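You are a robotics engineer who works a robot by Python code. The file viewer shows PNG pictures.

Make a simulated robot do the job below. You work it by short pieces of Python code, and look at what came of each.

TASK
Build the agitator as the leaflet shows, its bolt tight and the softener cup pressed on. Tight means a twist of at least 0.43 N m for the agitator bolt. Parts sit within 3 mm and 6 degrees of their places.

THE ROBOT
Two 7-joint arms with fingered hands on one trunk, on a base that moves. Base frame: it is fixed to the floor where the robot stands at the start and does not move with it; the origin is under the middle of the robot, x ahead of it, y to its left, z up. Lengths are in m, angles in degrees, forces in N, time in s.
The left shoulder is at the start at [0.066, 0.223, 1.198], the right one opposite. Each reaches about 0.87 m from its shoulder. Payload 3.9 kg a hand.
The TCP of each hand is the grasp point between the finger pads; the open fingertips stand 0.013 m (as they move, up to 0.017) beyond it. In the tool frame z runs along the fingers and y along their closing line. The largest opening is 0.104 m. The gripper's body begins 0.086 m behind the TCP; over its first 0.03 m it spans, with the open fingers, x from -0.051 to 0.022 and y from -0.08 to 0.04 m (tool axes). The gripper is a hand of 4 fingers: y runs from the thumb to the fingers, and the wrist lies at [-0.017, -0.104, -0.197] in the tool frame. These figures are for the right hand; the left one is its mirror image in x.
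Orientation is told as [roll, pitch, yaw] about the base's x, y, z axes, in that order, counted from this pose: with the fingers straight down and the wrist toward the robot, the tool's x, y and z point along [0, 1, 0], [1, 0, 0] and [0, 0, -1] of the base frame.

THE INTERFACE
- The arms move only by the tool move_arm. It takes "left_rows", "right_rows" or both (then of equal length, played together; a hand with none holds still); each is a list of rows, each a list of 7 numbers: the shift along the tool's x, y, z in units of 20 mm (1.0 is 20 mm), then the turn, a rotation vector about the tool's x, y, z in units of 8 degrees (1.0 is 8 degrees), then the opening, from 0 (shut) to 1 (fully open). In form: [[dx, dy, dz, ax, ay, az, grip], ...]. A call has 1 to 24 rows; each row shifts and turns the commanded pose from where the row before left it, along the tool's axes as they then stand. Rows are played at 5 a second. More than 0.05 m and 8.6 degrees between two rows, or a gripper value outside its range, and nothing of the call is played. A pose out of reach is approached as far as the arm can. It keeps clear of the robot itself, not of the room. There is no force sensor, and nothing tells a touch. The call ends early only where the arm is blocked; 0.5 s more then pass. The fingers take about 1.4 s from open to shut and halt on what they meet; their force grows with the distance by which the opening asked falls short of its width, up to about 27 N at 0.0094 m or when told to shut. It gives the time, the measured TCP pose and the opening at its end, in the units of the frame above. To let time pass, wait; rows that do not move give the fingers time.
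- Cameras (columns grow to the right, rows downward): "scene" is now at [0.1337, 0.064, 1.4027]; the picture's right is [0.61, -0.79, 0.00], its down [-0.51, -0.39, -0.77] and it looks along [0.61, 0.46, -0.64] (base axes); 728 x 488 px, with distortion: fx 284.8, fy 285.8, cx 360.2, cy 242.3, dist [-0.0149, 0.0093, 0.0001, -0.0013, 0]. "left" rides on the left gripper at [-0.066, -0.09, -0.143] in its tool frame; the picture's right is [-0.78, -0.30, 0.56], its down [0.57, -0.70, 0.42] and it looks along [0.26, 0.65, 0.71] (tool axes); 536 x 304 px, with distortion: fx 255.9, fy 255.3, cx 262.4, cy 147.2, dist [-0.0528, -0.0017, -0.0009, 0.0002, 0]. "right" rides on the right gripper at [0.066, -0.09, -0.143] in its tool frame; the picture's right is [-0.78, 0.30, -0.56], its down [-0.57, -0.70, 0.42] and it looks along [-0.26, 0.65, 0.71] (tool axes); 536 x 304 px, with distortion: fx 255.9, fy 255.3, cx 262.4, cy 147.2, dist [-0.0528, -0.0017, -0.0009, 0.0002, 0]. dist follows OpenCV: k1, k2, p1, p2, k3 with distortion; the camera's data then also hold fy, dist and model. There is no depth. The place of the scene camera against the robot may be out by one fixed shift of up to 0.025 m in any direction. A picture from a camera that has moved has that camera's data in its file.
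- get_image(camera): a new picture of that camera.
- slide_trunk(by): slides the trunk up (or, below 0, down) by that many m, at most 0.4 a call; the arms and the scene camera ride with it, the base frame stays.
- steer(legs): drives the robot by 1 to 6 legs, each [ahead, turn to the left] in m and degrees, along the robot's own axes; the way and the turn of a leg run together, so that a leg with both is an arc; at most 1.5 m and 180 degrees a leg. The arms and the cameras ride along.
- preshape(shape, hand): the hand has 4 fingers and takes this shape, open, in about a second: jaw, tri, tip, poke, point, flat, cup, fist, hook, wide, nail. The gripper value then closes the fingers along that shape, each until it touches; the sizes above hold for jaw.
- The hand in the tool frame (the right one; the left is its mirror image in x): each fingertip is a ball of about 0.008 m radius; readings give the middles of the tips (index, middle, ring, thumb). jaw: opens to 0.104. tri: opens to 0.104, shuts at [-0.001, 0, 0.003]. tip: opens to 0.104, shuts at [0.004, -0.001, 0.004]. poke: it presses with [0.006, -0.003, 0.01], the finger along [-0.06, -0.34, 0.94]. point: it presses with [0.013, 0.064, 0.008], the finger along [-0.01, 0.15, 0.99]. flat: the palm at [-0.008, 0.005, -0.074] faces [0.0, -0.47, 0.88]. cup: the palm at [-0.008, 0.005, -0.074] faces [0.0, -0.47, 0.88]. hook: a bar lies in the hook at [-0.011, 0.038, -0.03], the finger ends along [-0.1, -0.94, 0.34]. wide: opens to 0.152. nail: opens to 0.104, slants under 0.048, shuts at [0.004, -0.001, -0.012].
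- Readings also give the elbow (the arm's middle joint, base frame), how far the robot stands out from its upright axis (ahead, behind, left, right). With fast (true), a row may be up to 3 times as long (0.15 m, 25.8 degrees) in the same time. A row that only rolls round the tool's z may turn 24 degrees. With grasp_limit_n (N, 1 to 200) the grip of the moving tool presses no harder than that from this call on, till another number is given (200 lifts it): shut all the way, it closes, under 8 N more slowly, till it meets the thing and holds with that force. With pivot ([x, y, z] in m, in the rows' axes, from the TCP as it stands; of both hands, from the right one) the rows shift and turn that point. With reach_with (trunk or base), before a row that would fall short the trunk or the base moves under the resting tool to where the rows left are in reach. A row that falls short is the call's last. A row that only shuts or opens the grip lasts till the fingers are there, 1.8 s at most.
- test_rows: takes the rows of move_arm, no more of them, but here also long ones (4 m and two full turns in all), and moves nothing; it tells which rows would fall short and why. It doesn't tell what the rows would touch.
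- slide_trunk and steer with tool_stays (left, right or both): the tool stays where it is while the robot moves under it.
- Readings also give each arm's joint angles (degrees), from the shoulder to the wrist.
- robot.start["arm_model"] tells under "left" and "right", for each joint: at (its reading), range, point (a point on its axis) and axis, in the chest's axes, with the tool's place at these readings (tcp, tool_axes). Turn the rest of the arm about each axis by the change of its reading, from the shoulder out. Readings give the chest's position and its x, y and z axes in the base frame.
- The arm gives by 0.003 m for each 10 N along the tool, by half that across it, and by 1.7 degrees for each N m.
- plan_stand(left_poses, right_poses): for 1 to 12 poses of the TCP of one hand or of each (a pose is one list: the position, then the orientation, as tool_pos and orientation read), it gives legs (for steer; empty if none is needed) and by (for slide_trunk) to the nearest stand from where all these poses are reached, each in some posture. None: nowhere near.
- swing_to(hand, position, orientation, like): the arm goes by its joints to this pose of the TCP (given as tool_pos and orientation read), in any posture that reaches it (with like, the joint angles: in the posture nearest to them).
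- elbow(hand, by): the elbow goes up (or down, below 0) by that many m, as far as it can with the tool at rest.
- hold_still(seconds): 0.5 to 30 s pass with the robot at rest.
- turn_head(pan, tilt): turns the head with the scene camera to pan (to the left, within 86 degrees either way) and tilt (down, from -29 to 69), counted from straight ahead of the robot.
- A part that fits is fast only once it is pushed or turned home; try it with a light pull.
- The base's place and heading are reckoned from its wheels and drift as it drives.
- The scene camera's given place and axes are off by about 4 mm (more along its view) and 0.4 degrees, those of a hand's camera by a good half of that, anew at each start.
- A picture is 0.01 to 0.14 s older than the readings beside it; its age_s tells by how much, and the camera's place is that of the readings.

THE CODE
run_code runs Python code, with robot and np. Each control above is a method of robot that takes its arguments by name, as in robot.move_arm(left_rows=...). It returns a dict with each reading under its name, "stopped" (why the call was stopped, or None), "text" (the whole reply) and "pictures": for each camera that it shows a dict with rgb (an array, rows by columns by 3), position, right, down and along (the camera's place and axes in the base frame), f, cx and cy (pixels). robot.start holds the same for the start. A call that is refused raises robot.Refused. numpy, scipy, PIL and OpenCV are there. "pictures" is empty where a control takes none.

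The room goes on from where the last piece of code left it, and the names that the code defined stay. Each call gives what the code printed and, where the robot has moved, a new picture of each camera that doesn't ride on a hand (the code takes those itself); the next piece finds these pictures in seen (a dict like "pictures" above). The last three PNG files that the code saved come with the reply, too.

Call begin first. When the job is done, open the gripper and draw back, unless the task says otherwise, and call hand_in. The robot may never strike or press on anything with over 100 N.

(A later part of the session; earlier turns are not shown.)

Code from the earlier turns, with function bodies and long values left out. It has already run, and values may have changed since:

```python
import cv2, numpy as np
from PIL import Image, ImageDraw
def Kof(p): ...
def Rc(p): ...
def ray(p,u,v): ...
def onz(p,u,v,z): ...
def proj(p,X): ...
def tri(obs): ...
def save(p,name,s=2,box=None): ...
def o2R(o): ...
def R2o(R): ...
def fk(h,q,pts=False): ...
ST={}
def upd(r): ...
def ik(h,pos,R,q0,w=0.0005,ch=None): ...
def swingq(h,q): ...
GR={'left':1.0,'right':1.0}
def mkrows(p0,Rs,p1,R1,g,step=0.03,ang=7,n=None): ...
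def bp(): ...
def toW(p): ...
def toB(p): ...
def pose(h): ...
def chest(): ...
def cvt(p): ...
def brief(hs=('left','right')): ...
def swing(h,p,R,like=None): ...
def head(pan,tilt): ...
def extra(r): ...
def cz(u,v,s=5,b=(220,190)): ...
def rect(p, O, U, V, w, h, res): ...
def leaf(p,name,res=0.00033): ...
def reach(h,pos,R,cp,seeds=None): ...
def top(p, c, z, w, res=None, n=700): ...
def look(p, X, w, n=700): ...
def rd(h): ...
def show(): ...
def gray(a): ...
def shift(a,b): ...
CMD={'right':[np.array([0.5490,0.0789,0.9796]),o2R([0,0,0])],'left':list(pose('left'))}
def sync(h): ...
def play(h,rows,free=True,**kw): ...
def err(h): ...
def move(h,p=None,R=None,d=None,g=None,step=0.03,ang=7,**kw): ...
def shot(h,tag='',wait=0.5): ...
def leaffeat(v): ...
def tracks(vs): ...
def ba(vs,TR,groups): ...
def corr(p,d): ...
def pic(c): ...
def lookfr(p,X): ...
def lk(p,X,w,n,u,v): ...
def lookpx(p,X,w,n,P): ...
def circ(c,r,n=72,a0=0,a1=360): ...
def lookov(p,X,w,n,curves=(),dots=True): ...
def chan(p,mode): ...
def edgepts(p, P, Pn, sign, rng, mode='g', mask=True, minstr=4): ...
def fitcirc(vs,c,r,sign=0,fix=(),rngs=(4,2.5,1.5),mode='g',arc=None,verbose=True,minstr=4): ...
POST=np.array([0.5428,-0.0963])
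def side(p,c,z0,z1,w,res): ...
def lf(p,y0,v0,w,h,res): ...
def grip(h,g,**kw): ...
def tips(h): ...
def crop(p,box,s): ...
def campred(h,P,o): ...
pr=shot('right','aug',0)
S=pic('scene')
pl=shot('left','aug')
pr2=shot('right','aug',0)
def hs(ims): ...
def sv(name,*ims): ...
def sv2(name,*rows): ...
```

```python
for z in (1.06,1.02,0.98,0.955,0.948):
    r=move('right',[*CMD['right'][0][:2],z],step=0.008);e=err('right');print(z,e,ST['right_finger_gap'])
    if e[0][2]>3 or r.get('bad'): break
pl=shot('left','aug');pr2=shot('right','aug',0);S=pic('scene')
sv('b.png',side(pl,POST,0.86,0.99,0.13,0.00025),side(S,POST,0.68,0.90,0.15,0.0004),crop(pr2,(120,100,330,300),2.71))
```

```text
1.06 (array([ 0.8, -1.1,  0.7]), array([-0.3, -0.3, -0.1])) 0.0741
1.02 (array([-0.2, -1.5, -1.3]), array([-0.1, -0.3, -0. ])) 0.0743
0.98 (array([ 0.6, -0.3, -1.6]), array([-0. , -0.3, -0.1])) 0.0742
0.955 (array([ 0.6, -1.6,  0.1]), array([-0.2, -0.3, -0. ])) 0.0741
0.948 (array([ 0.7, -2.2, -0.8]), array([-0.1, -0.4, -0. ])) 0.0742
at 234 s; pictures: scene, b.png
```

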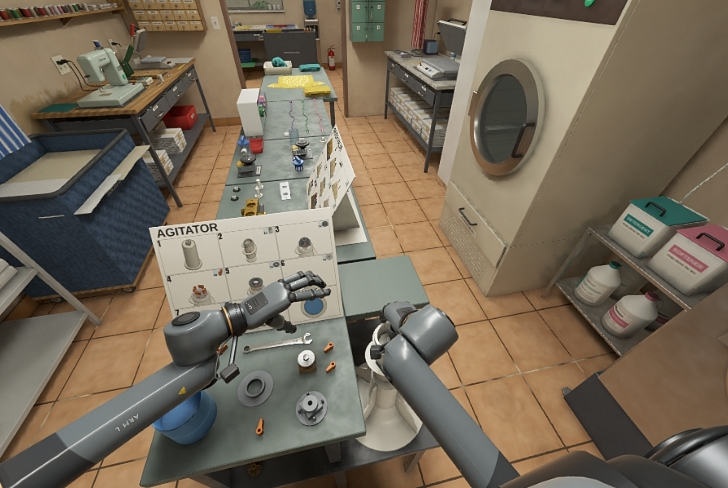

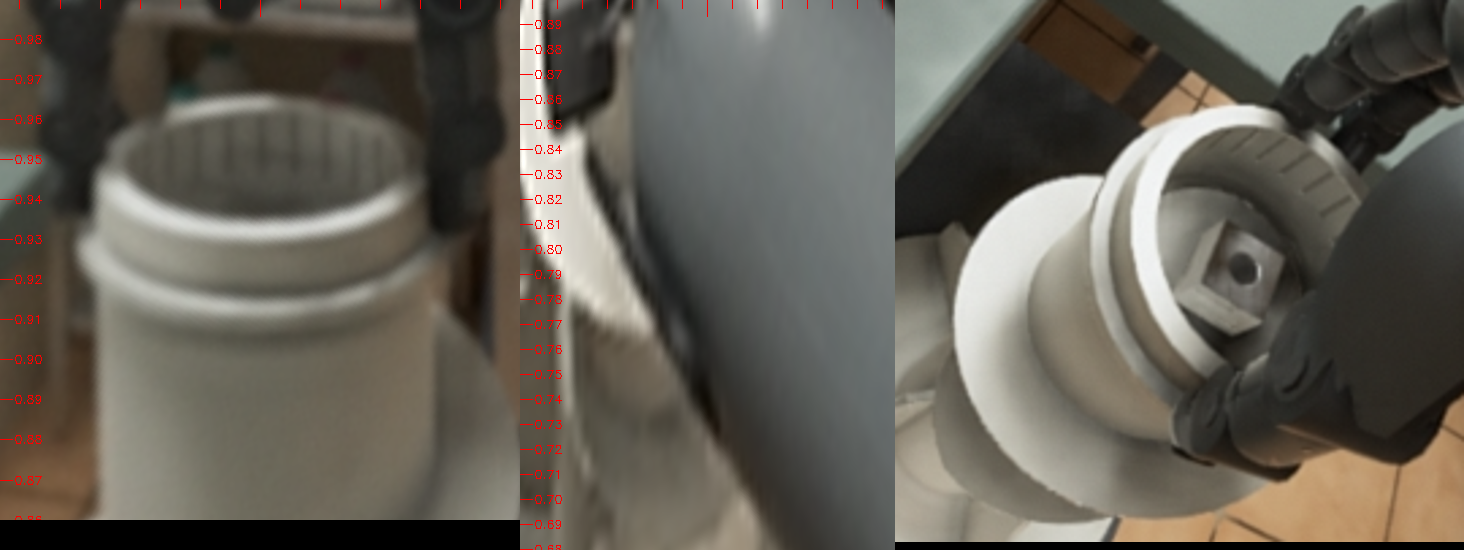

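```python
def vshift(pa,pb,c,z0,z1,w=0.05):
    a=side(pa,c,z0,z1,w,0.0002)[20:,60:];b=side(pb,c,z0,z1,w,0.0002)[20:,60:];return shift(a,b)*0.2
pref=pl
for k in range(6):
    move('right',d=[0,0,-0.003]);p=shot('left','aug',0.5)
    s=shift(side(pref,POST,0.89,0.94,0.07,0.0002)[20:,60:],side(p,POST,0.89,0.94,0.07,0.0002)[20:,60:])*0.2
    print(CMD['right'][0][2].round(4),err('right'),ST['right_finger_gap'],s);pref=p
    if s[1]<1.0: break
```

```text
0.945 (array([ 0.4, -0.7, -0.6]), array([-0.1, -0.4, -0. ])) 0.0741 [0.0932 2.9354]
OpenCV(4.12.0) /io/opencv/modules/video/src/ecc.cpp:589: error: (-7:Iterations do not converge) The algorithm stopped before its convergence. The correlation is going to be minimized. Images may be uncorrelated or non-overlapped in function 'findTransformECC'

0.942 (array([ 0.6, -1.4, -0.3]), array([-0.2, -0.2, -0. ])) 0.0737 [-2.3913 11.4581]
0.939 (array([ 0.9, -1.4,  0.4]), array([-0.2, -0.3, -0.2])) 0.0739 [0.0552 1.7816]
0.936 (array([ 1.4, -0.5,  0.6]), array([-0.2, -0.4, -0. ])) 0.0739 [0.0909 3.6401]
0.933 (array([-0. , -2.3,  0.8]), array([-0.2, -0.4, -0.1])) 0.0741 [0.0532 2.9309]
0.93 (array([-0. , -2.3,  3.4]), array([-0.3, -0.5, -0.1])) 0.074 [1.4934 0.1247]
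at 242 s; pictures: scene
```

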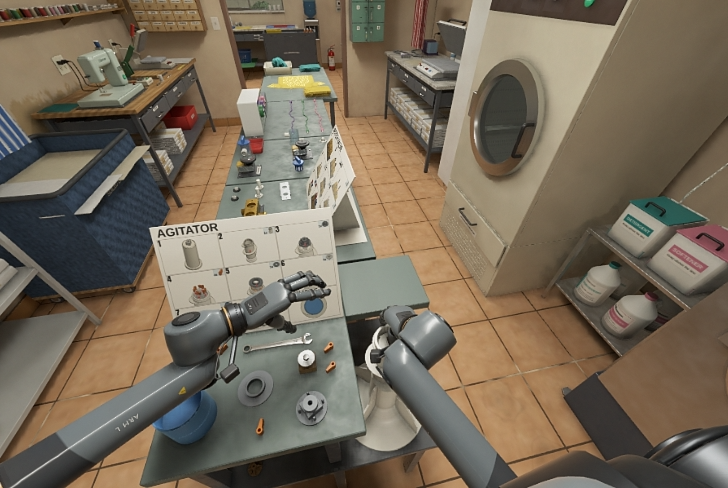

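```python
move('right',d=[0,0,0.002]);grip('right',1.0);move('right',d=[0,0,0.06],step=0.015)
move('left',[0.56,0.35,1.10],[0,-25,-30])
V=[]
for P,o in [([0.575,-0.19,0.98],[0,0,0]),([0.55,-0.18,0.98],[0,0,40]),([0.52,-0.17,0.98],[0,-10,0])]:
    move('right',P,o);V.append(shot('right','aug'))
ai=fitcirc(V,[*POST,0.935],0.035,+1);ao=fitcirc(V,ai[:3],0.0416,-1,arc=(-70,70));ph=fitcirc(V,[*POST,0.9324],0.0046,+1,rngs=(2.5,1.5,1))
sv('a.png',*[lookov(v,[*POST,0.92],0.14,500,[circ(ai[:3],ai[3],36)]) for v in V])
S=pic('scene');sv('b.png',side(S,POST,0.62,0.98,0.2,0.0005))
```

```text
circ [ 0.5413 -0.0958  0.9373  0.0344] med res px 0.19 n 216
circ [ 0.5415 -0.0957  0.9384  0.0403] med res px 0.1 n 216
circ [ 0.5419 -0.0963  0.9327  0.0045] med res px 0.19 n 216
at 256 s; pictures: scene, a.png, b.png
```

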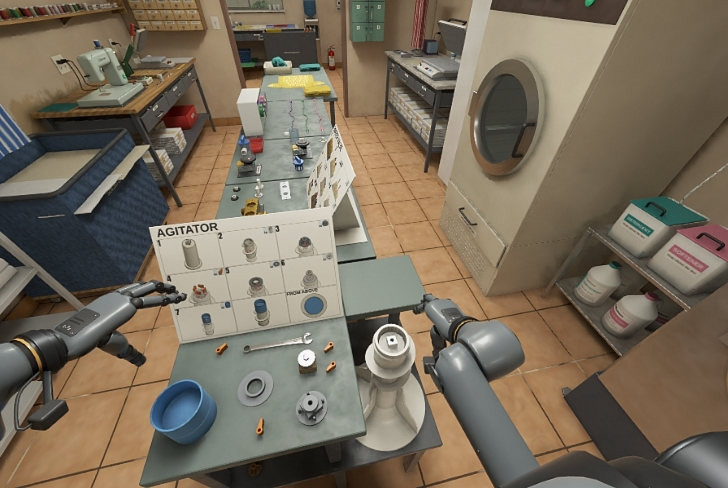

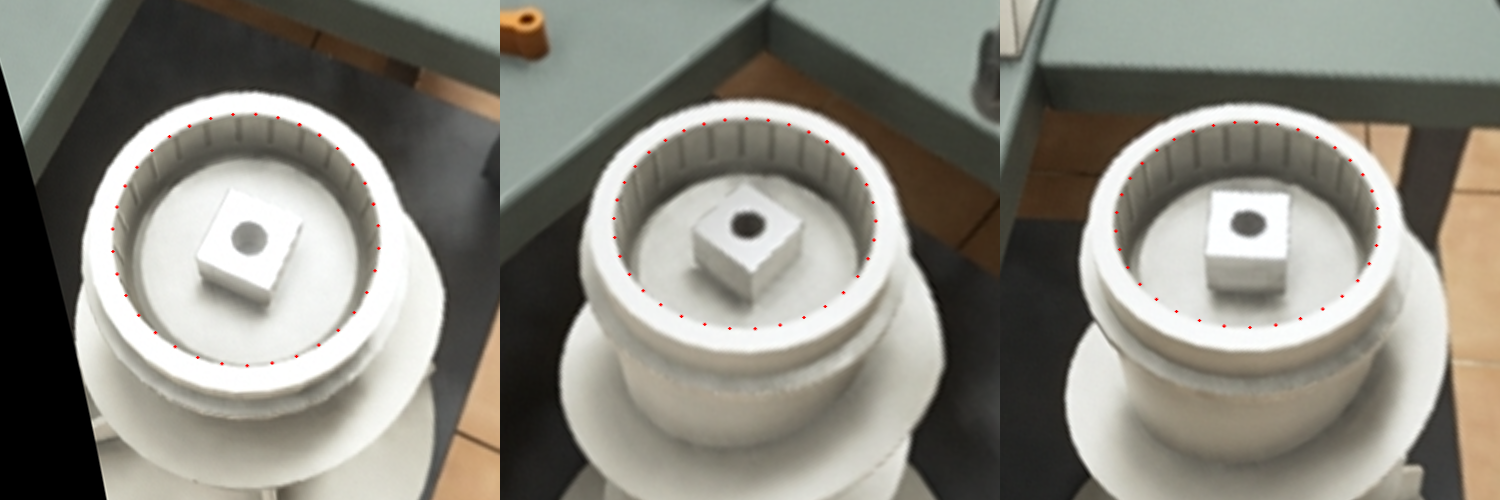

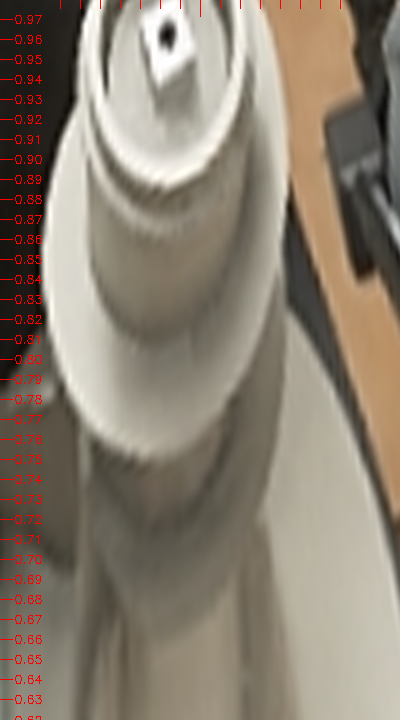

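```python
move('left',[0.56,0.55,1.12],[0,-10,0])
move('right',[0.52,-0.15,1.03],[0,0,0]);move('right',[0.49,0.03,1.0])
CV=[]
for P,o in [([0.49,0.035,0.93],[0,0,0]),([0.445,0.03,0.93],[0,0,35]),([0.50,0.065,0.945],[0,0,-30]),([0.42,0.03,0.93],[0,-10,0])]:
    move('right',P,o);CV.append(shot('right','cam'))
Xc=[0.45,0.107,0.89]
sv('a.png',*[lookov(v,Xc,0.1,400) for v in CV])
```

```text
at 270 s; pictures: scene, a.png
```

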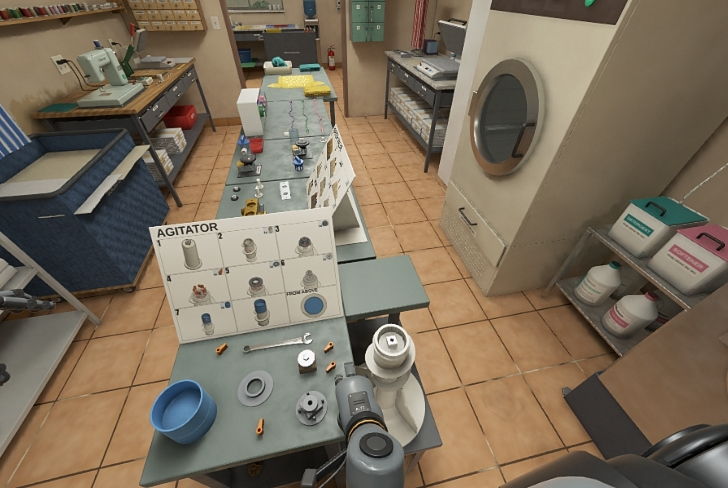

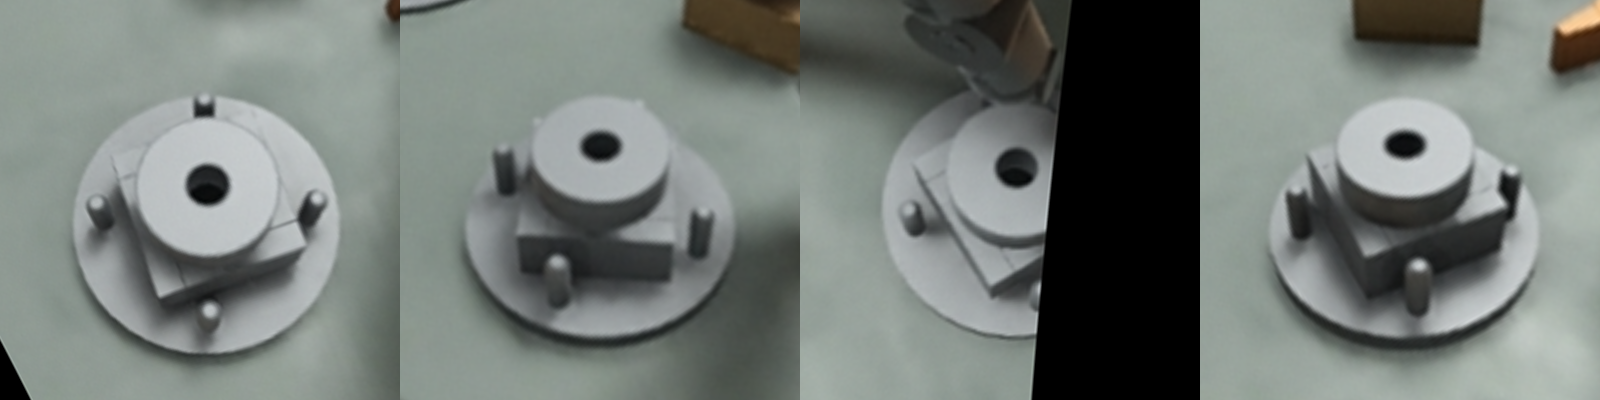

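```python
CV3=[CV[0],CV[1],CV[3]]
X,e=tri([lk(CV[0],Xc,.1,400,207,185),lk(CV[1],Xc,.1,400,201,145),lk(CV[3],Xc,.1,400,205,143)]);print(X,e)
ch=fitcirc(CV3,X,0.005,+1,rngs=(2.5,1.5,1));hub=fitcirc(CV3,ch[:3],0.016,-1,fix='z',rngs=(2,1.5,1),arc=(90,270));disc=fitcirc(CV3,[*ch[:2],0.88],0.033,-1,rngs=(3,2,1))
pins=[]
for o in ([(97,205),(104,149),(97,190)],[(209,312),(157,262),(218,266)],[(316,198),(303,212),(312,170)],[(204,99),(240,103),None]):
    X,e=tri([lk(v,Xc,.1,400,*uv) for v,uv in zip(CV3,o) if uv]);pins.append(X);d=X-ch[:3];print(X,e,np.hypot(*d[:2]),np.degrees(np.arctan2(d[1],d[0])))
for o in ([(161,298),(118,232),(168,262)],[(305,244),(274,236),(306,202)],[(112,160),(137,123),(109,152)]):
    X,e=tri([lk(v,Xc,.1,400,*uv) for v,uv in zip(CV3,o) if uv]);d=X-ch[:3];print('corner',X,e,np.hypot(*d[:2]),np.degrees(np.arctan2(d[1],d[0])))
sv('a.png',*[lookov(v,Xc,0.08,520,[circ(ch[:3],ch[3],16),circ(hub[:3],hub[3],24),circ(disc[:3],disc[3],36),np.array(pins)]) for v in CV3])
sv('b.png',top(CV[0],ch,0.893,0.08,n=700))
```

```text
[0.4469 0.105  0.9137] [0.0005, 0.0008, 0.0007]
circ [0.4462 0.1045 0.9153 0.0046] med res px 0.14 n 160
circ [0.4457 0.1044 0.9153 0.0154] med res px 0.27 n 153
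circ [0.4462 0.1046 0.8879 0.0333] med res px 0.14 n 148
[0.4413 0.13   0.9015] [0.0005, 0.001, 0.0007] 0.025900201008801325 100.94746344256767
[0.4214 0.0998 0.9016] [0.0006, 0.001, 0.0008] 0.02520865313583687 -169.1883031216467
[0.4521 0.0798 0.9016] [0.0003, 0.0006, 0.0005] 0.02538470504605166 -76.52888237045619
[0.4708 0.1094 0.905 ] [0.0005, 0.0005] 0.025078572127216873 11.22440008745701
corner [0.4224 0.1111 0.9018] [0.0006, 0.0017, 0.0014] 0.02472949815280412 164.47767642682138
corner [0.4404 0.0811 0.9037] [0.0006, 0.0012, 0.001] 0.02412559634869437 -103.98866764588166
corner [0.4529 0.1287 0.902 ] [0.0006, 0.0009, 0.0007] 0.02508790365555889 74.60297860786106
at 270 s; pictures: a.png, b.png
```

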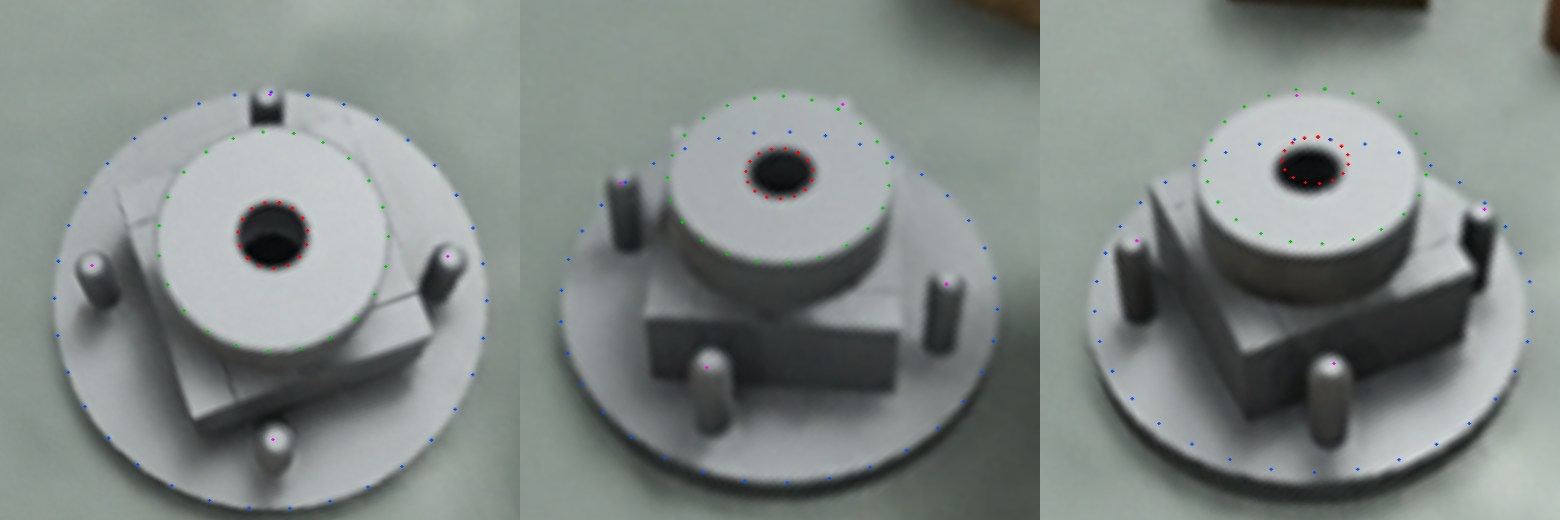

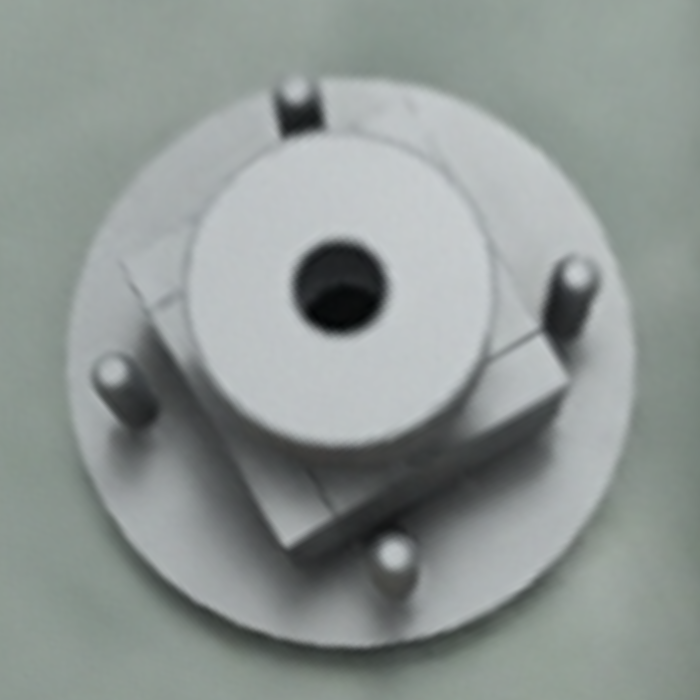

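```python
move('right',[0.47,0.03,0.98],[0,0,0])
DV=[]
for P,o in [([0.575,-0.005,0.96],[0,0,0]),([0.60,0.0,0.96],[0,0,0]),([0.53,0.0,0.96],[0,-10,0]),([0.56,0.0,0.96],[0,0,40])]:
    move('right',P,o);DV.append(shot('right','dog'))
XB=[0.578,0.055,0.89];XC=[0.528,0.055,0.89];XO=[0.543,0.11,0.91]
sv2('a.png',[lookov(v,XB,0.05,400) for v in DV],[lookov(v,XC,0.05,400) for v in DV],[lookov(v,XO,0.08,400) for v in DV])
```

```text
at 278 s; pictures: scene, a.png
```

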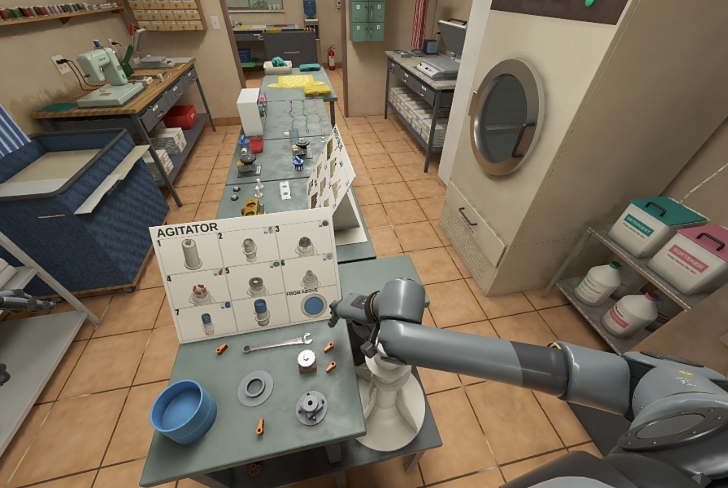

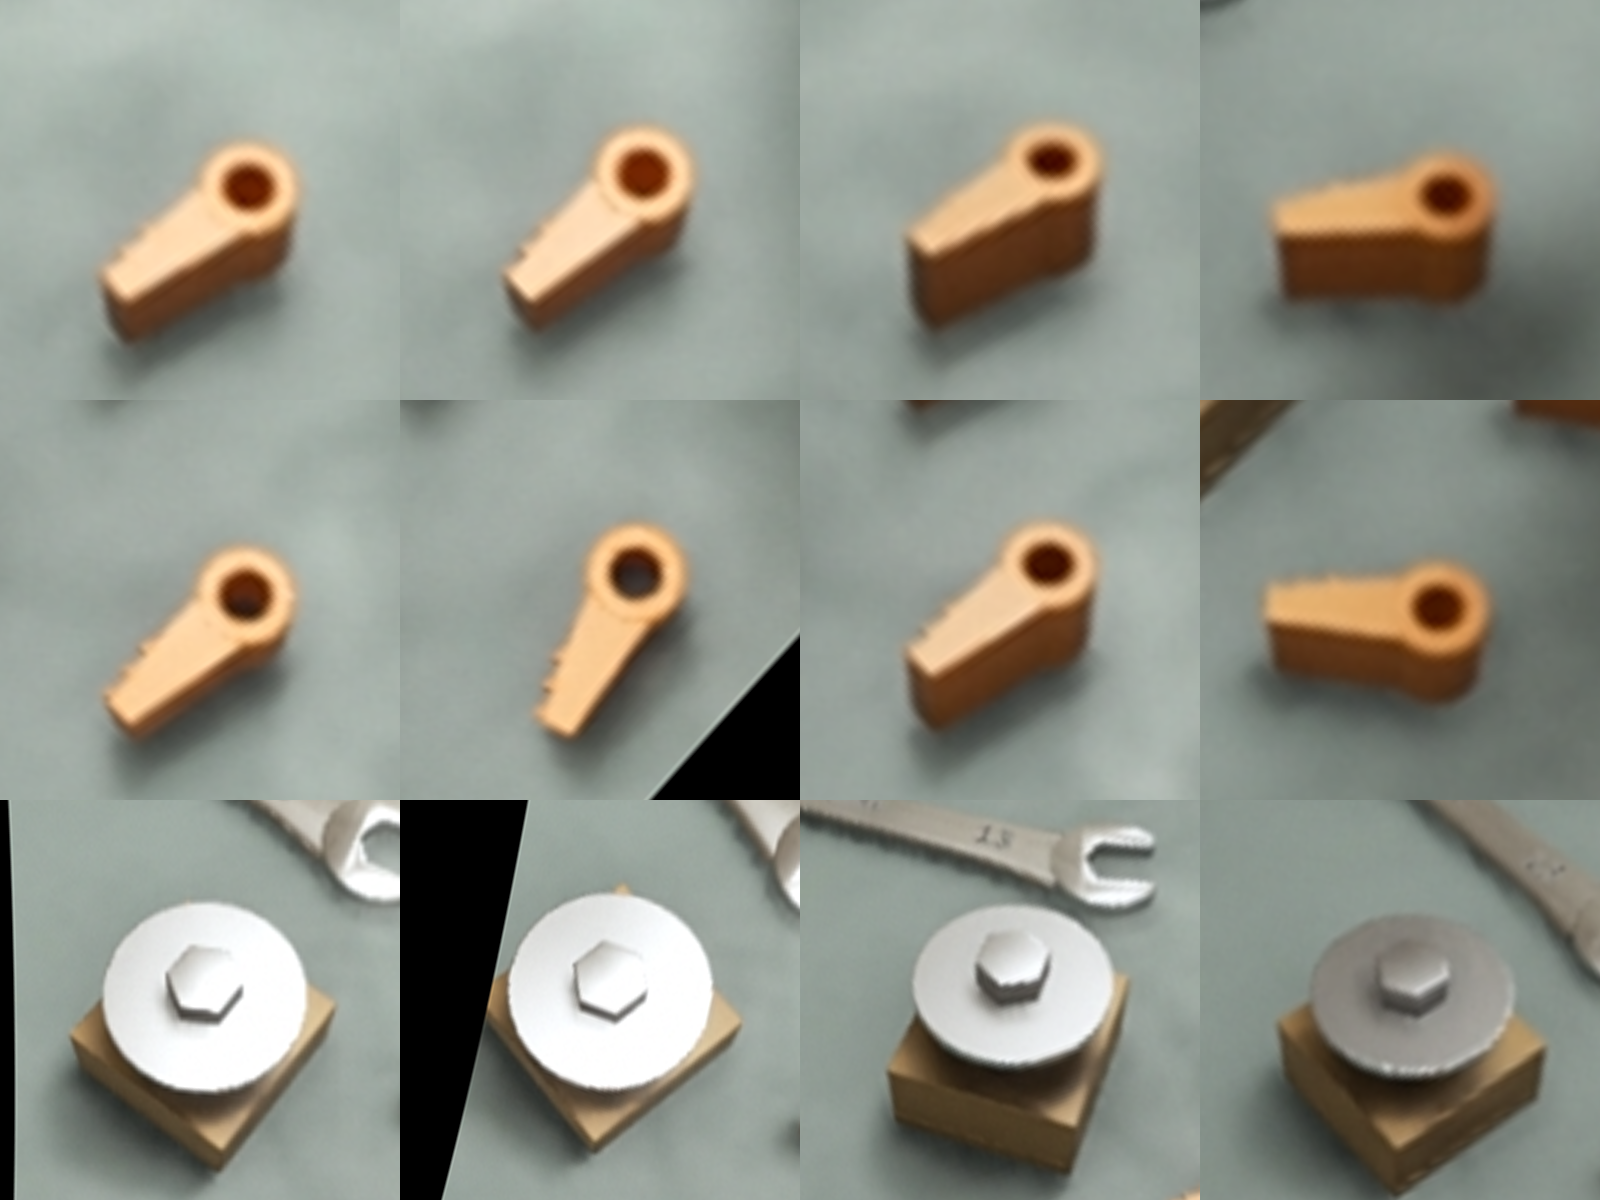

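```python
def T(vs,X,w,n,uvs): return tri([lk(v,X,w,n,*uv) for v,uv in zip(vs,uvs) if uv])
hB=T(DV,XB,.05,400,[(248,187),(243,173),(252,160),(246,195)]);print('holeB',*hB)
print('tipB in',*T(DV,XB,.05,400,[(129,303),(132,303),(125,254),(78,233)]))
print('tipB out',*T(DV,XB,.05,400,[(100,270),(102,274),(106,234),(72,205)]))
print('tipB in bottom',*T(DV,XB,.05,400,[(130,345),(136,333),(132,331),(88,298)]))
hC=T(DV,XC,.05,400,[(245,193),(236,172),(248,164),(238,206)]);print('holeC',*hC)
print('tipC in',*T(DV,XC,.05,400,[(131,329),(170,336),(131,275),(68,220)]))
print('tipC out',*T(DV,XC,.05,400,[(105,297),(134,315),(106,252),(65,190)]))
print('tipC in bottom',*T(DV,XC,.05,400,[(136,340),None,(135,332),(76,268)]))
fB=fitcirc(DV,hB[0],0.003,+1,rngs=(2,1.5,1));fC=fitcirc(DV,hC[0],0.003,+1,rngs=(2,1.5,1))
bo=T(DV,XO,.08,400,[(205,182),(211,177),(213,157),(215,170)]);print('bolt top',*bo)
fl=fitcirc(DV[:3],bo[0]-[0,0,.006],0.02,-1,rngs=(3,2,1))
print('block top',*T(DV,XO,.08,400,[(219,350),(194,337),(277,327),(195,345)]),'bottom',*T(DV,XO,.08,400,[(218,372),(195,354),(268,378),(197,396)]))
sv('a.png',top(DV[1],fC,fC[2],0.06,n=600),top(DV[1],fB,fB[2],0.06,n=600))
```

```text
holeB [0.578  0.0489 0.8958] [0.0012, 0.0009, 0.001, 0.0005]
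tipB in [0.5634 0.0643 0.8965] [0.0013, 0.0009, 0.0009, 0.0006]
tipB out [0.5678 0.0673 0.895 ] [0.0009, 0.001, 0.001, 0.0007]
tipB in bottom [0.5639 0.0643 0.8806] [0.0013, 0.0008, 0.0009, 0.0006]
holeC [0.528  0.0493 0.8963] [0.0011, 0.0008, 0.0008, 0.0005]
tipC in [0.5132 0.0644 0.8966] [0.0017, 0.0011, 0.0011, 0.0009]
tipC out [0.5171 0.0674 0.8955] [0.0013, 0.0012, 0.0012, 0.0008]
tipC in bottom [0.513  0.0639 0.883 ] [0.001, 0.0006, 0.0008]
circ [0.5797 0.0493 0.8927 0.0032] med res px 0.13 n 188
circ [0.5288 0.0497 0.8931 0.0032] med res px 0.1 n 177
bolt top [0.545  0.1087 0.9201] [0.0017, 0.0012, 0.0011, 0.001]
circ [0.5453 0.1096 0.914  0.02  ] med res px 0.19 n 114
block top [0.525  0.089  0.9003] [0.0017, 0.0016, 0.0014, 0.0004] bottom [0.5251 0.0891 0.8801] [0.0015, 0.0008, 0.0007, 0.0005]
at 278 s; pictures: a.png
```

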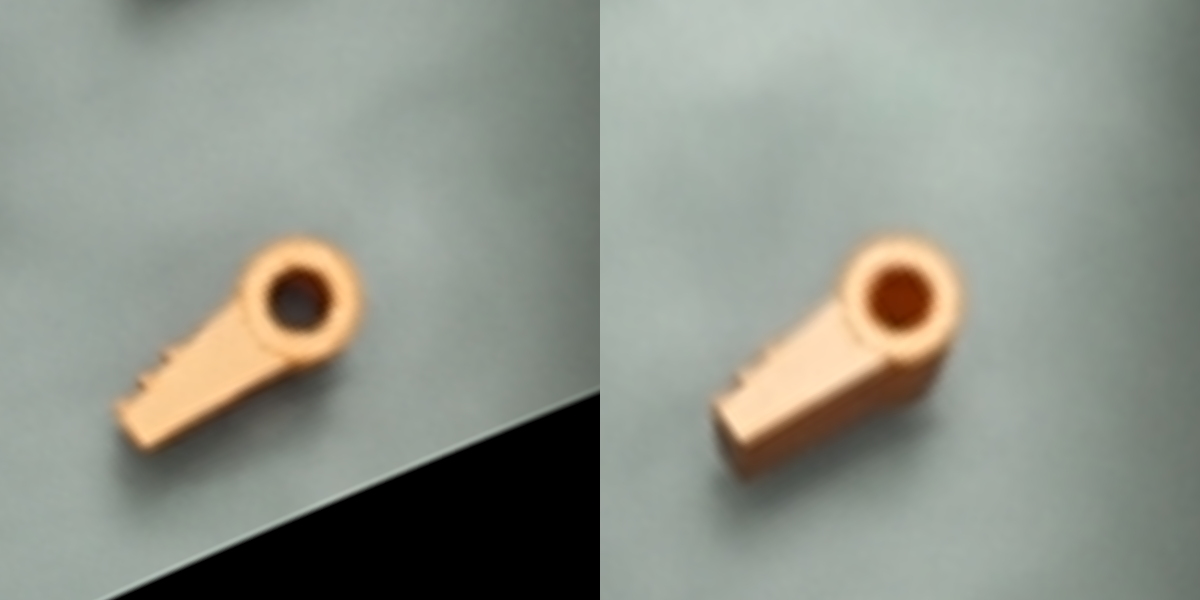

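```python
move('right',[0.55,-0.03,1.03],[0,0,0])
P,o=[0.62,0.14,1.05],[0,-42,-65]
c=campred('left',P,o);print(c['position'],proj(c,[0.55,-0.03,1.03]))
move('left',[0.56,0.35,1.10],[0,-25,-30]);move('left',P,o)
FT={};IM={}
for sh in['tri','tip','nail']:
    upd(robot.preshape(shape=sh,hand='right'));FT[sh]=[]
    for g in(0.6,0.45,0.35,0.3,0.26,0.2,0.1):
        grip('right',g,grasp_limit_n=8);upd(robot.hold_still(seconds=0.5));t=tips('right');FT[sh].append((g,ST['right_finger_gap'],t));print(sh,g,ST['right_finger_gap'],(t*1000).round(1).tolist())
        if g==0.26: IM[sh]=(shot('right','ft',0),shot('left','ft',0))
    grip('right',1.0)
Xt=CMD['right'][0]
sv2('a.png',[lookov(IM[s][0],Xt,0.09,500) for s in IM],[side(IM[s][1],Xt,Xt[2]-0.025,Xt[2]+0.075,0.1,0.0002) for s in IM])
```

```text
[0.4938 0.2577 1.0961] [396.646  92.309]
tri 0.6 0.0626 [[10.2, 38.7, 4.2], [-10.9, 38.4, 3.9], [-30.0, -7.1, -53.7], [0.5, -39.8, 2.7]]
tri 0.45 0.0469 [[10.0, 30.6, 4.3], [-10.5, 30.8, 4.0], [-29.9, -6.8, -53.1], [0.2, -32.8, 2.8]]
tri 0.35 0.0375 [[9.1, 25.4, 3.2], [-11.0, 26.5, 3.7], [-30.2, -6.5, -53.9], [-0.5, -27.4, 2.6]]
tri 0.3 0.0324 [[9.4, 24.2, 3.7], [-11.3, 23.6, 4.4], [-30.2, -6.5, -53.9], [0.4, -24.0, 2.7]]
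tri 0.26 0.0281 [[9.1, 21.2, 3.4], [-10.7, 21.6, 4.0], [-30.2, -6.5, -53.9], [0.6, -22.2, 3.1]]
tri 0.2 0.0212 [[8.1, 17.8, 3.7], [-11.3, 18.1, 2.7], [-30.2, -6.5, -53.9], [-0.4, -19.6, 2.6]]
tri 0.1 0.0105 [[6.7, 14.2, 3.5], [-11.1, 13.3, 4.3], [-30.3, -7.4, -54.0], [0.4, -14.3, 3.2]]
tip 0.6 0.0648 [[10.0, 37.8, 3.4], [-11.3, -2.9, -44.7], [-30.3, -7.4, -54.0], [-0.1, -40.3, 3.3]]
tip 0.45 0.0463 [[10.3, 29.3, 3.8], [-10.5, -3.3, -44.8], [-30.3, -7.4, -54.0], [-0.3, -32.1, 3.0]]
tip 0.35 0.035 [[9.0, 24.6, 4.3], [-10.5, -3.3, -44.8], [-30.3, -7.4, -54.0], [0.3, -27.2, 3.2]]
tip 0.3 0.0298 [[9.0, 21.5, 4.8], [-10.8, -4.2, -46.1], [-30.1, -7.1, -54.8], [0.1, -23.9, 2.8]]
tip 0.26 0.028 [[8.7, 21.1, 3.9], [-11.1, -4.5, -45.5], [-29.6, -6.9, -53.6], [0.3, -21.8, 3.5]]
tip 0.2 0.0203 [[8.4, 16.9, 3.4], [-10.9, -3.8, -45.1], [-29.6, -6.9, -53.6], [-0.2, -18.6, 2.7]]
tip 0.1 0.0111 [[7.7, 11.3, 4.4], [-10.7, -2.9, -45.9], [-29.6, -6.9, -53.6], [-0.4, -14.0, 2.9]]
nail 0.6 0.0623 [[10.2, 37.5, -1.4], [-10.2, -3.9, -46.1], [-29.8, -7.1, -53.9], [0.5, -40.0, -2.9]]
nail 0.45 0.0463 [[10.8, 29.9, -11.3], [-11.0, -4.3, -46.9], [-30.6, -7.1, -53.5], [0.1, -32.3, -13.1]]
nail 0.35 0.0365 [[8.6, 25.4, -11.8], [-10.8, -3.0, -44.9], [-30.6, -7.1, -53.5], [0.2, -25.8, -13.2]]
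nail 0.3 0.0299 [[9.1, 22.0, -11.8], [-10.7, -2.8, -45.9], [-30.6, -7.1, -53.5], [0.9, -23.3, -13.0]]
nail 0.26 0.0276 [[8.7, 19.4, -11.6], [-11.3, -2.8, -46.2], [-30.0, -7.3, -53.3], [0.8, -22.1, -14.6]]
nail 0.2 0.02 [[9.3, 16.4, -11.1], [-11.4, -3.5, -44.9], [-29.6, -6.1, -53.5], [0.3, -19.5, -12.5]]
nail 0.1 0.0105 [[7.1, 11.9, -12.2], [-11.2, -3.5, -46.3], [-29.6, -6.1, -53.5], [1.0, -14.0, -12.4]]
at 333 s; pictures: scene, a.png
```

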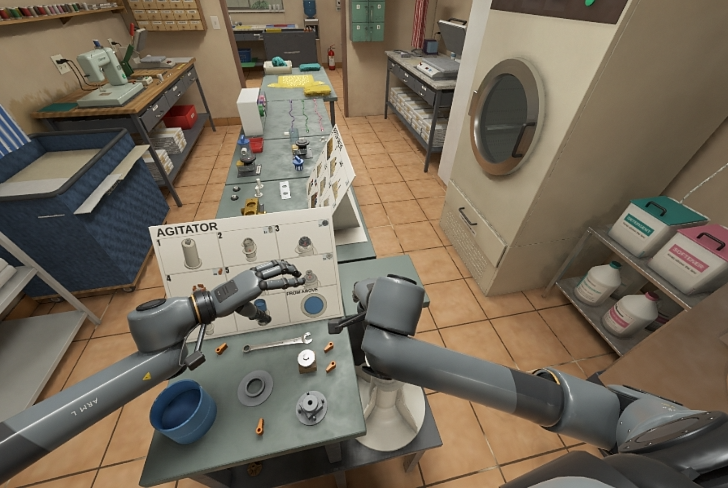

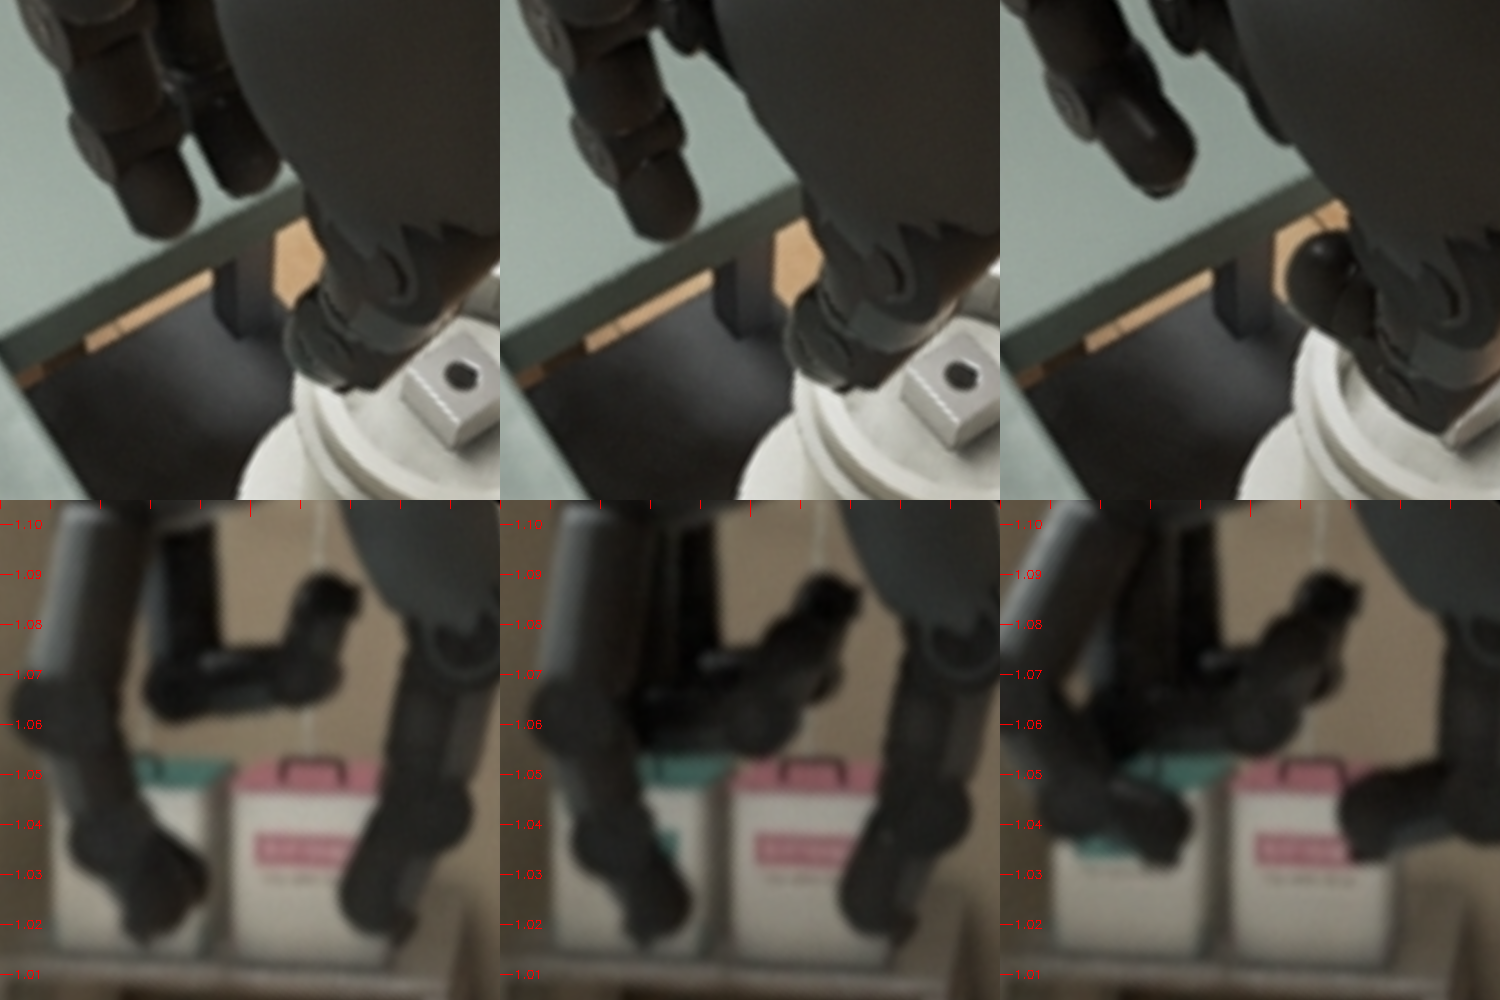

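```python
CAMC=np.array([0.4464,0.1047])
upd(robot.preshape(shape='tri',hand='right'));GR['right']=1
P,o=[0.53,0.30,0.99],[0,-25,-75]
c=campred('left',P,o);print(c['position'],proj(c,[*CAMC,0.91]))
move('left',[0.58,0.32,1.08],[0,-30,-70]);move('left',[0.53,0.30,1.04],o);brief(['left'])
move('right',[*CAMC,0.99],[0,0,58],g=0.40);move('right',[*CAMC,0.935],step=0.015);print(err('right'));brief(['right'])
pr=shot('right','cam');pl=shot('left','cam',0)
save(pl,'b.png',2)
sv('a.png',lookov(pr,[*CAMC,0.914],0.1,600,[circ([*CAMC,0.914],0.0155,24)]),side(pl,CAMC,0.87,0.97,0.1,0.0002))
```

```text
[0.4315 0.4181 1.0808] [381.0355  97.5998]
t 336.9 stop None base [0.0823 0.0626] 7.5 chestz 1.3628
  left [0.529  0.3008 1.0411] [ -0.  -24.9 -74.9] gap 0.1038 jaw q [38.0, 79.6, -72.4, 97.7, -18.3, 45.1, 67.7] elb [0.2  0.57 1.32]
(array([-0.3,  0.7, -0.7]), array([-0.07, -0.31,  0.2 ]))
t 340.4 stop None base [0.0823 0.0626] 7.5 chestz 1.363
  right [0.4461 0.1054 0.9343] [-0.3 -0.1 58.2] gap 0.0414 tri q [13.2, 44.8, -65.7, 126.2, 12.1, -54.6, 28.3] elb [ 0.28 -0.31  1.15]
at 341 s; pictures: scene, b.png, a.png
```

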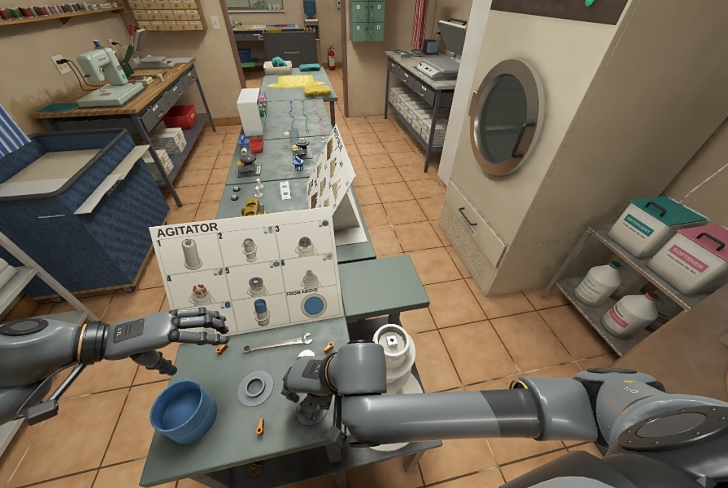

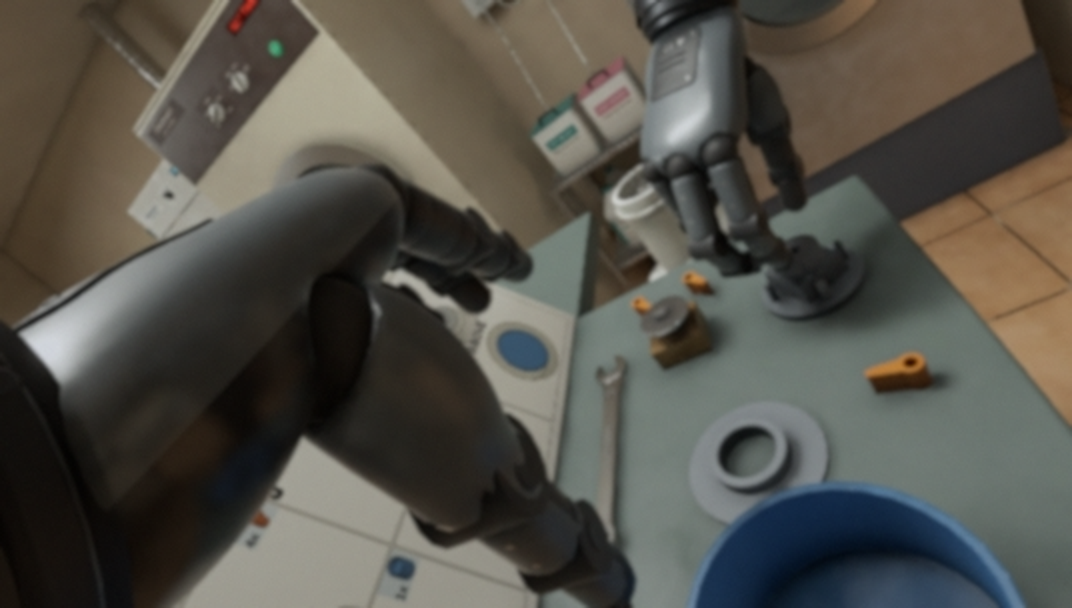

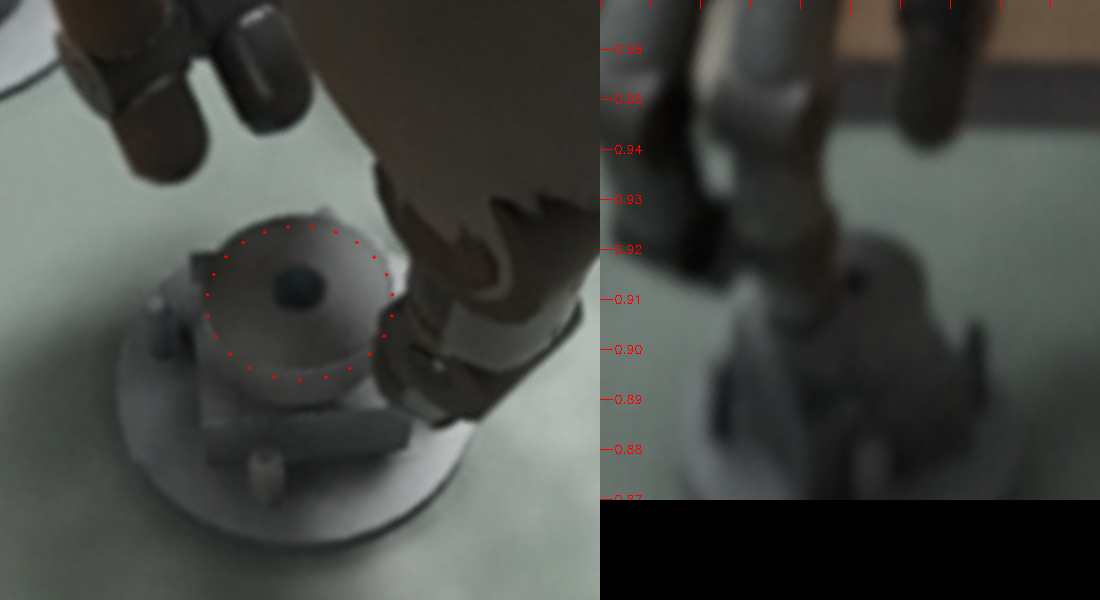

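```python
move('right',[CAMC[0]+0.0003,CAMC[1]+0.0003,0.9145],step=0.005);print(err('right'))
p0=shot('right','cam')
grip('right',0.0,grasp_limit_n=8);upd(robot.hold_still(seconds=1));print(ST['right_finger_gap'],(tips('right')*1e3).round(1).tolist(),err('right'))
p1=shot('right','cam')
move('right',d=[0,0,0.02],step=0.006);p2=shot('right','cam');print(ST['right_finger_gap'],(tips('right')*1e3).round(1).tolist(),err('right'))
pl=shot('left','cam',0)
B=(180,130,330,280)
sv('a.png',*[crop(p,B,3.4) for p in(p0,p1,p2)]);sv('b.png',side(pl,CAMC,0.87,0.97,0.1,0.0002))
```

```text
(array([-0.1, -2.1, -0.1]), array([-0.13, -0.39,  0.2 ]))
0.0258 [[9.4, 23.1, 4.5], [-10.6, 19.9, 3.2], [-30.2, -6.2, -61.8], [0.0, -23.0, 3.0]] (array([ 0. , -1.7,  0.3]), array([-0.04, -0.45,  0.2 ]))
0.0257 [[9.4, 23.1, 4.5], [-10.6, 19.9, 3.2], [-30.3, -5.0, -63.1], [1.1, -22.5, 3.0]] (array([ 0.7, -1. , -0.6]), array([-0.13, -0.39,  0.2 ]))
at 348 s; pictures: scene, a.png, b.png
```

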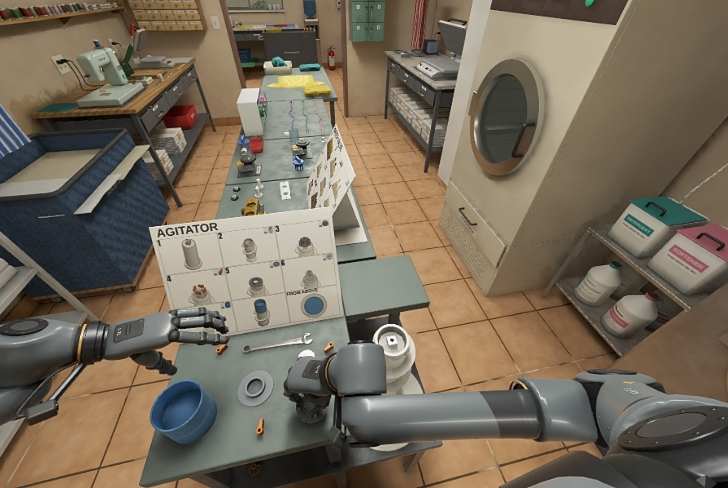

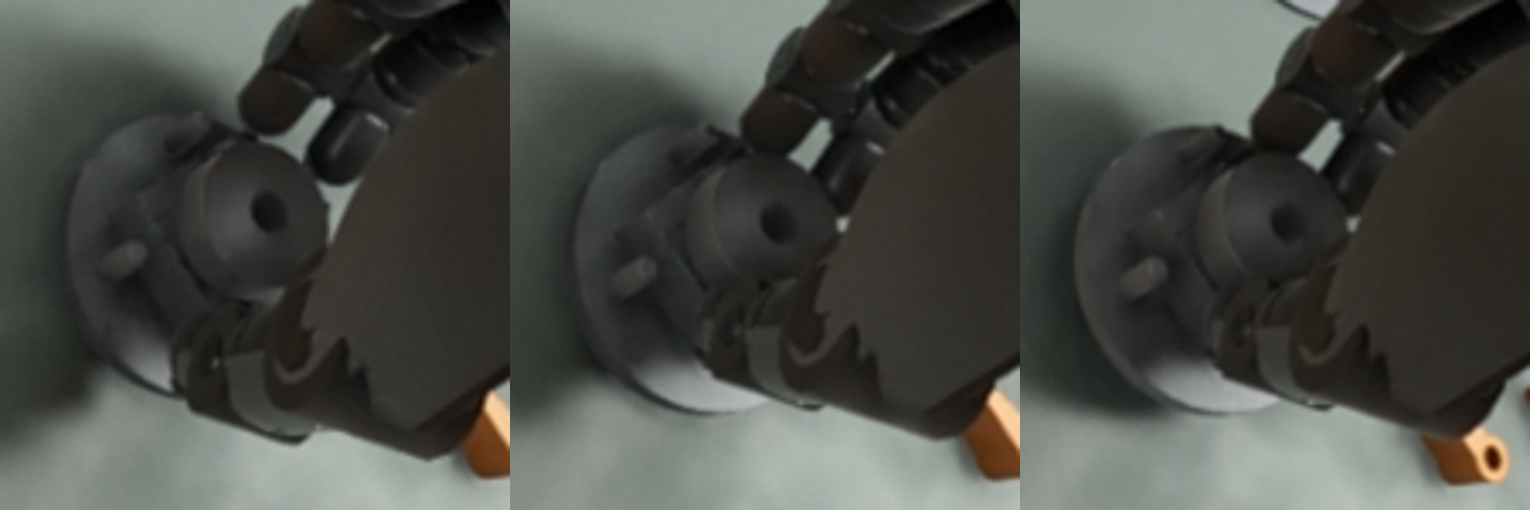

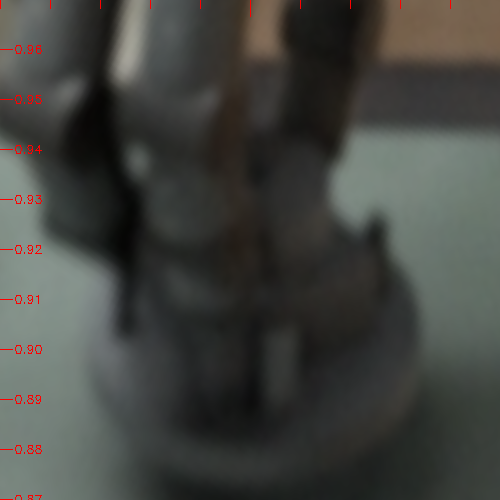

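```python
def cv_(p):
    c=campred(p['hand'],p['cmd'][0],p['cmd'][1]);c['rgb']=p['rgb'];c['hand']=p['hand'];c['cmd']=p['cmd'];return c
def boost(im,g=0.55): return (255*(im/255.)**g).astype('u1')
def bo_(p,g=0.55):
    q=dict(p);q['rgb']=boost(p['rgb'],g);return q
camP1=p1
move('right',[*CMD['right'][0][:2],1.0],step=0.015);move('right',[0.5423,-0.0962,1.0],[0,0,28.5],step=0.02);move('right',[0.5423,-0.0962,0.985],step=0.008);print(err('right'),ST['right_finger_gap']);brief(['right'])
LOBS=([0.625,0.035,0.99],[0,-30,-62])
c=campred('left',*LOBS);print(c['position'],proj(c,[*POST,0.94]))
move('left',[0.58,0.25,1.06],[0,-30,-70]);move('left',[0.60,0.09,1.02],LOBS[1]);brief(['left'])
pr=shot('right','cam');pl=shot('left','cam',0)
save(pl,'b.png',2)
sv('a.png',lookov(bo_(pr),[*POST,0.96],0.12,600),side(bo_(pl),POST,0.90,1.02,0.12,0.0002))
```

```text
(array([-0.6,  0.7, -0.5]), array([ 0.14, -0.04,  0.2 ])) 0.0255
t 352.6 stop None base [0.0823 0.0626] 7.5 chestz 1.3638
  right [ 0.5417 -0.0955  0.9845] [ 0.1 -0.1 28.7] gap 0.0255 tri q [-3.7, 70.5, -36.1, 132.9, 22.7, -47.3, 43.4] elb [ 0.22 -0.41  1.25]
[0.499  0.1344 1.0683] [418.2797 106.0314]
t 355.4 stop None base [0.0823 0.0626] 7.5 chestz 1.3638
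  left [0.5998 0.0925 1.0186] [ -0.2 -29.8 -62.3] gap 0.1038 jaw q [44.5, 51.5, -77.8, 96.2, -20.1, 10.4, 76.2] elb [0.3  0.5  1.24]
at 356 s; pictures: scene, b.png, a.png
```

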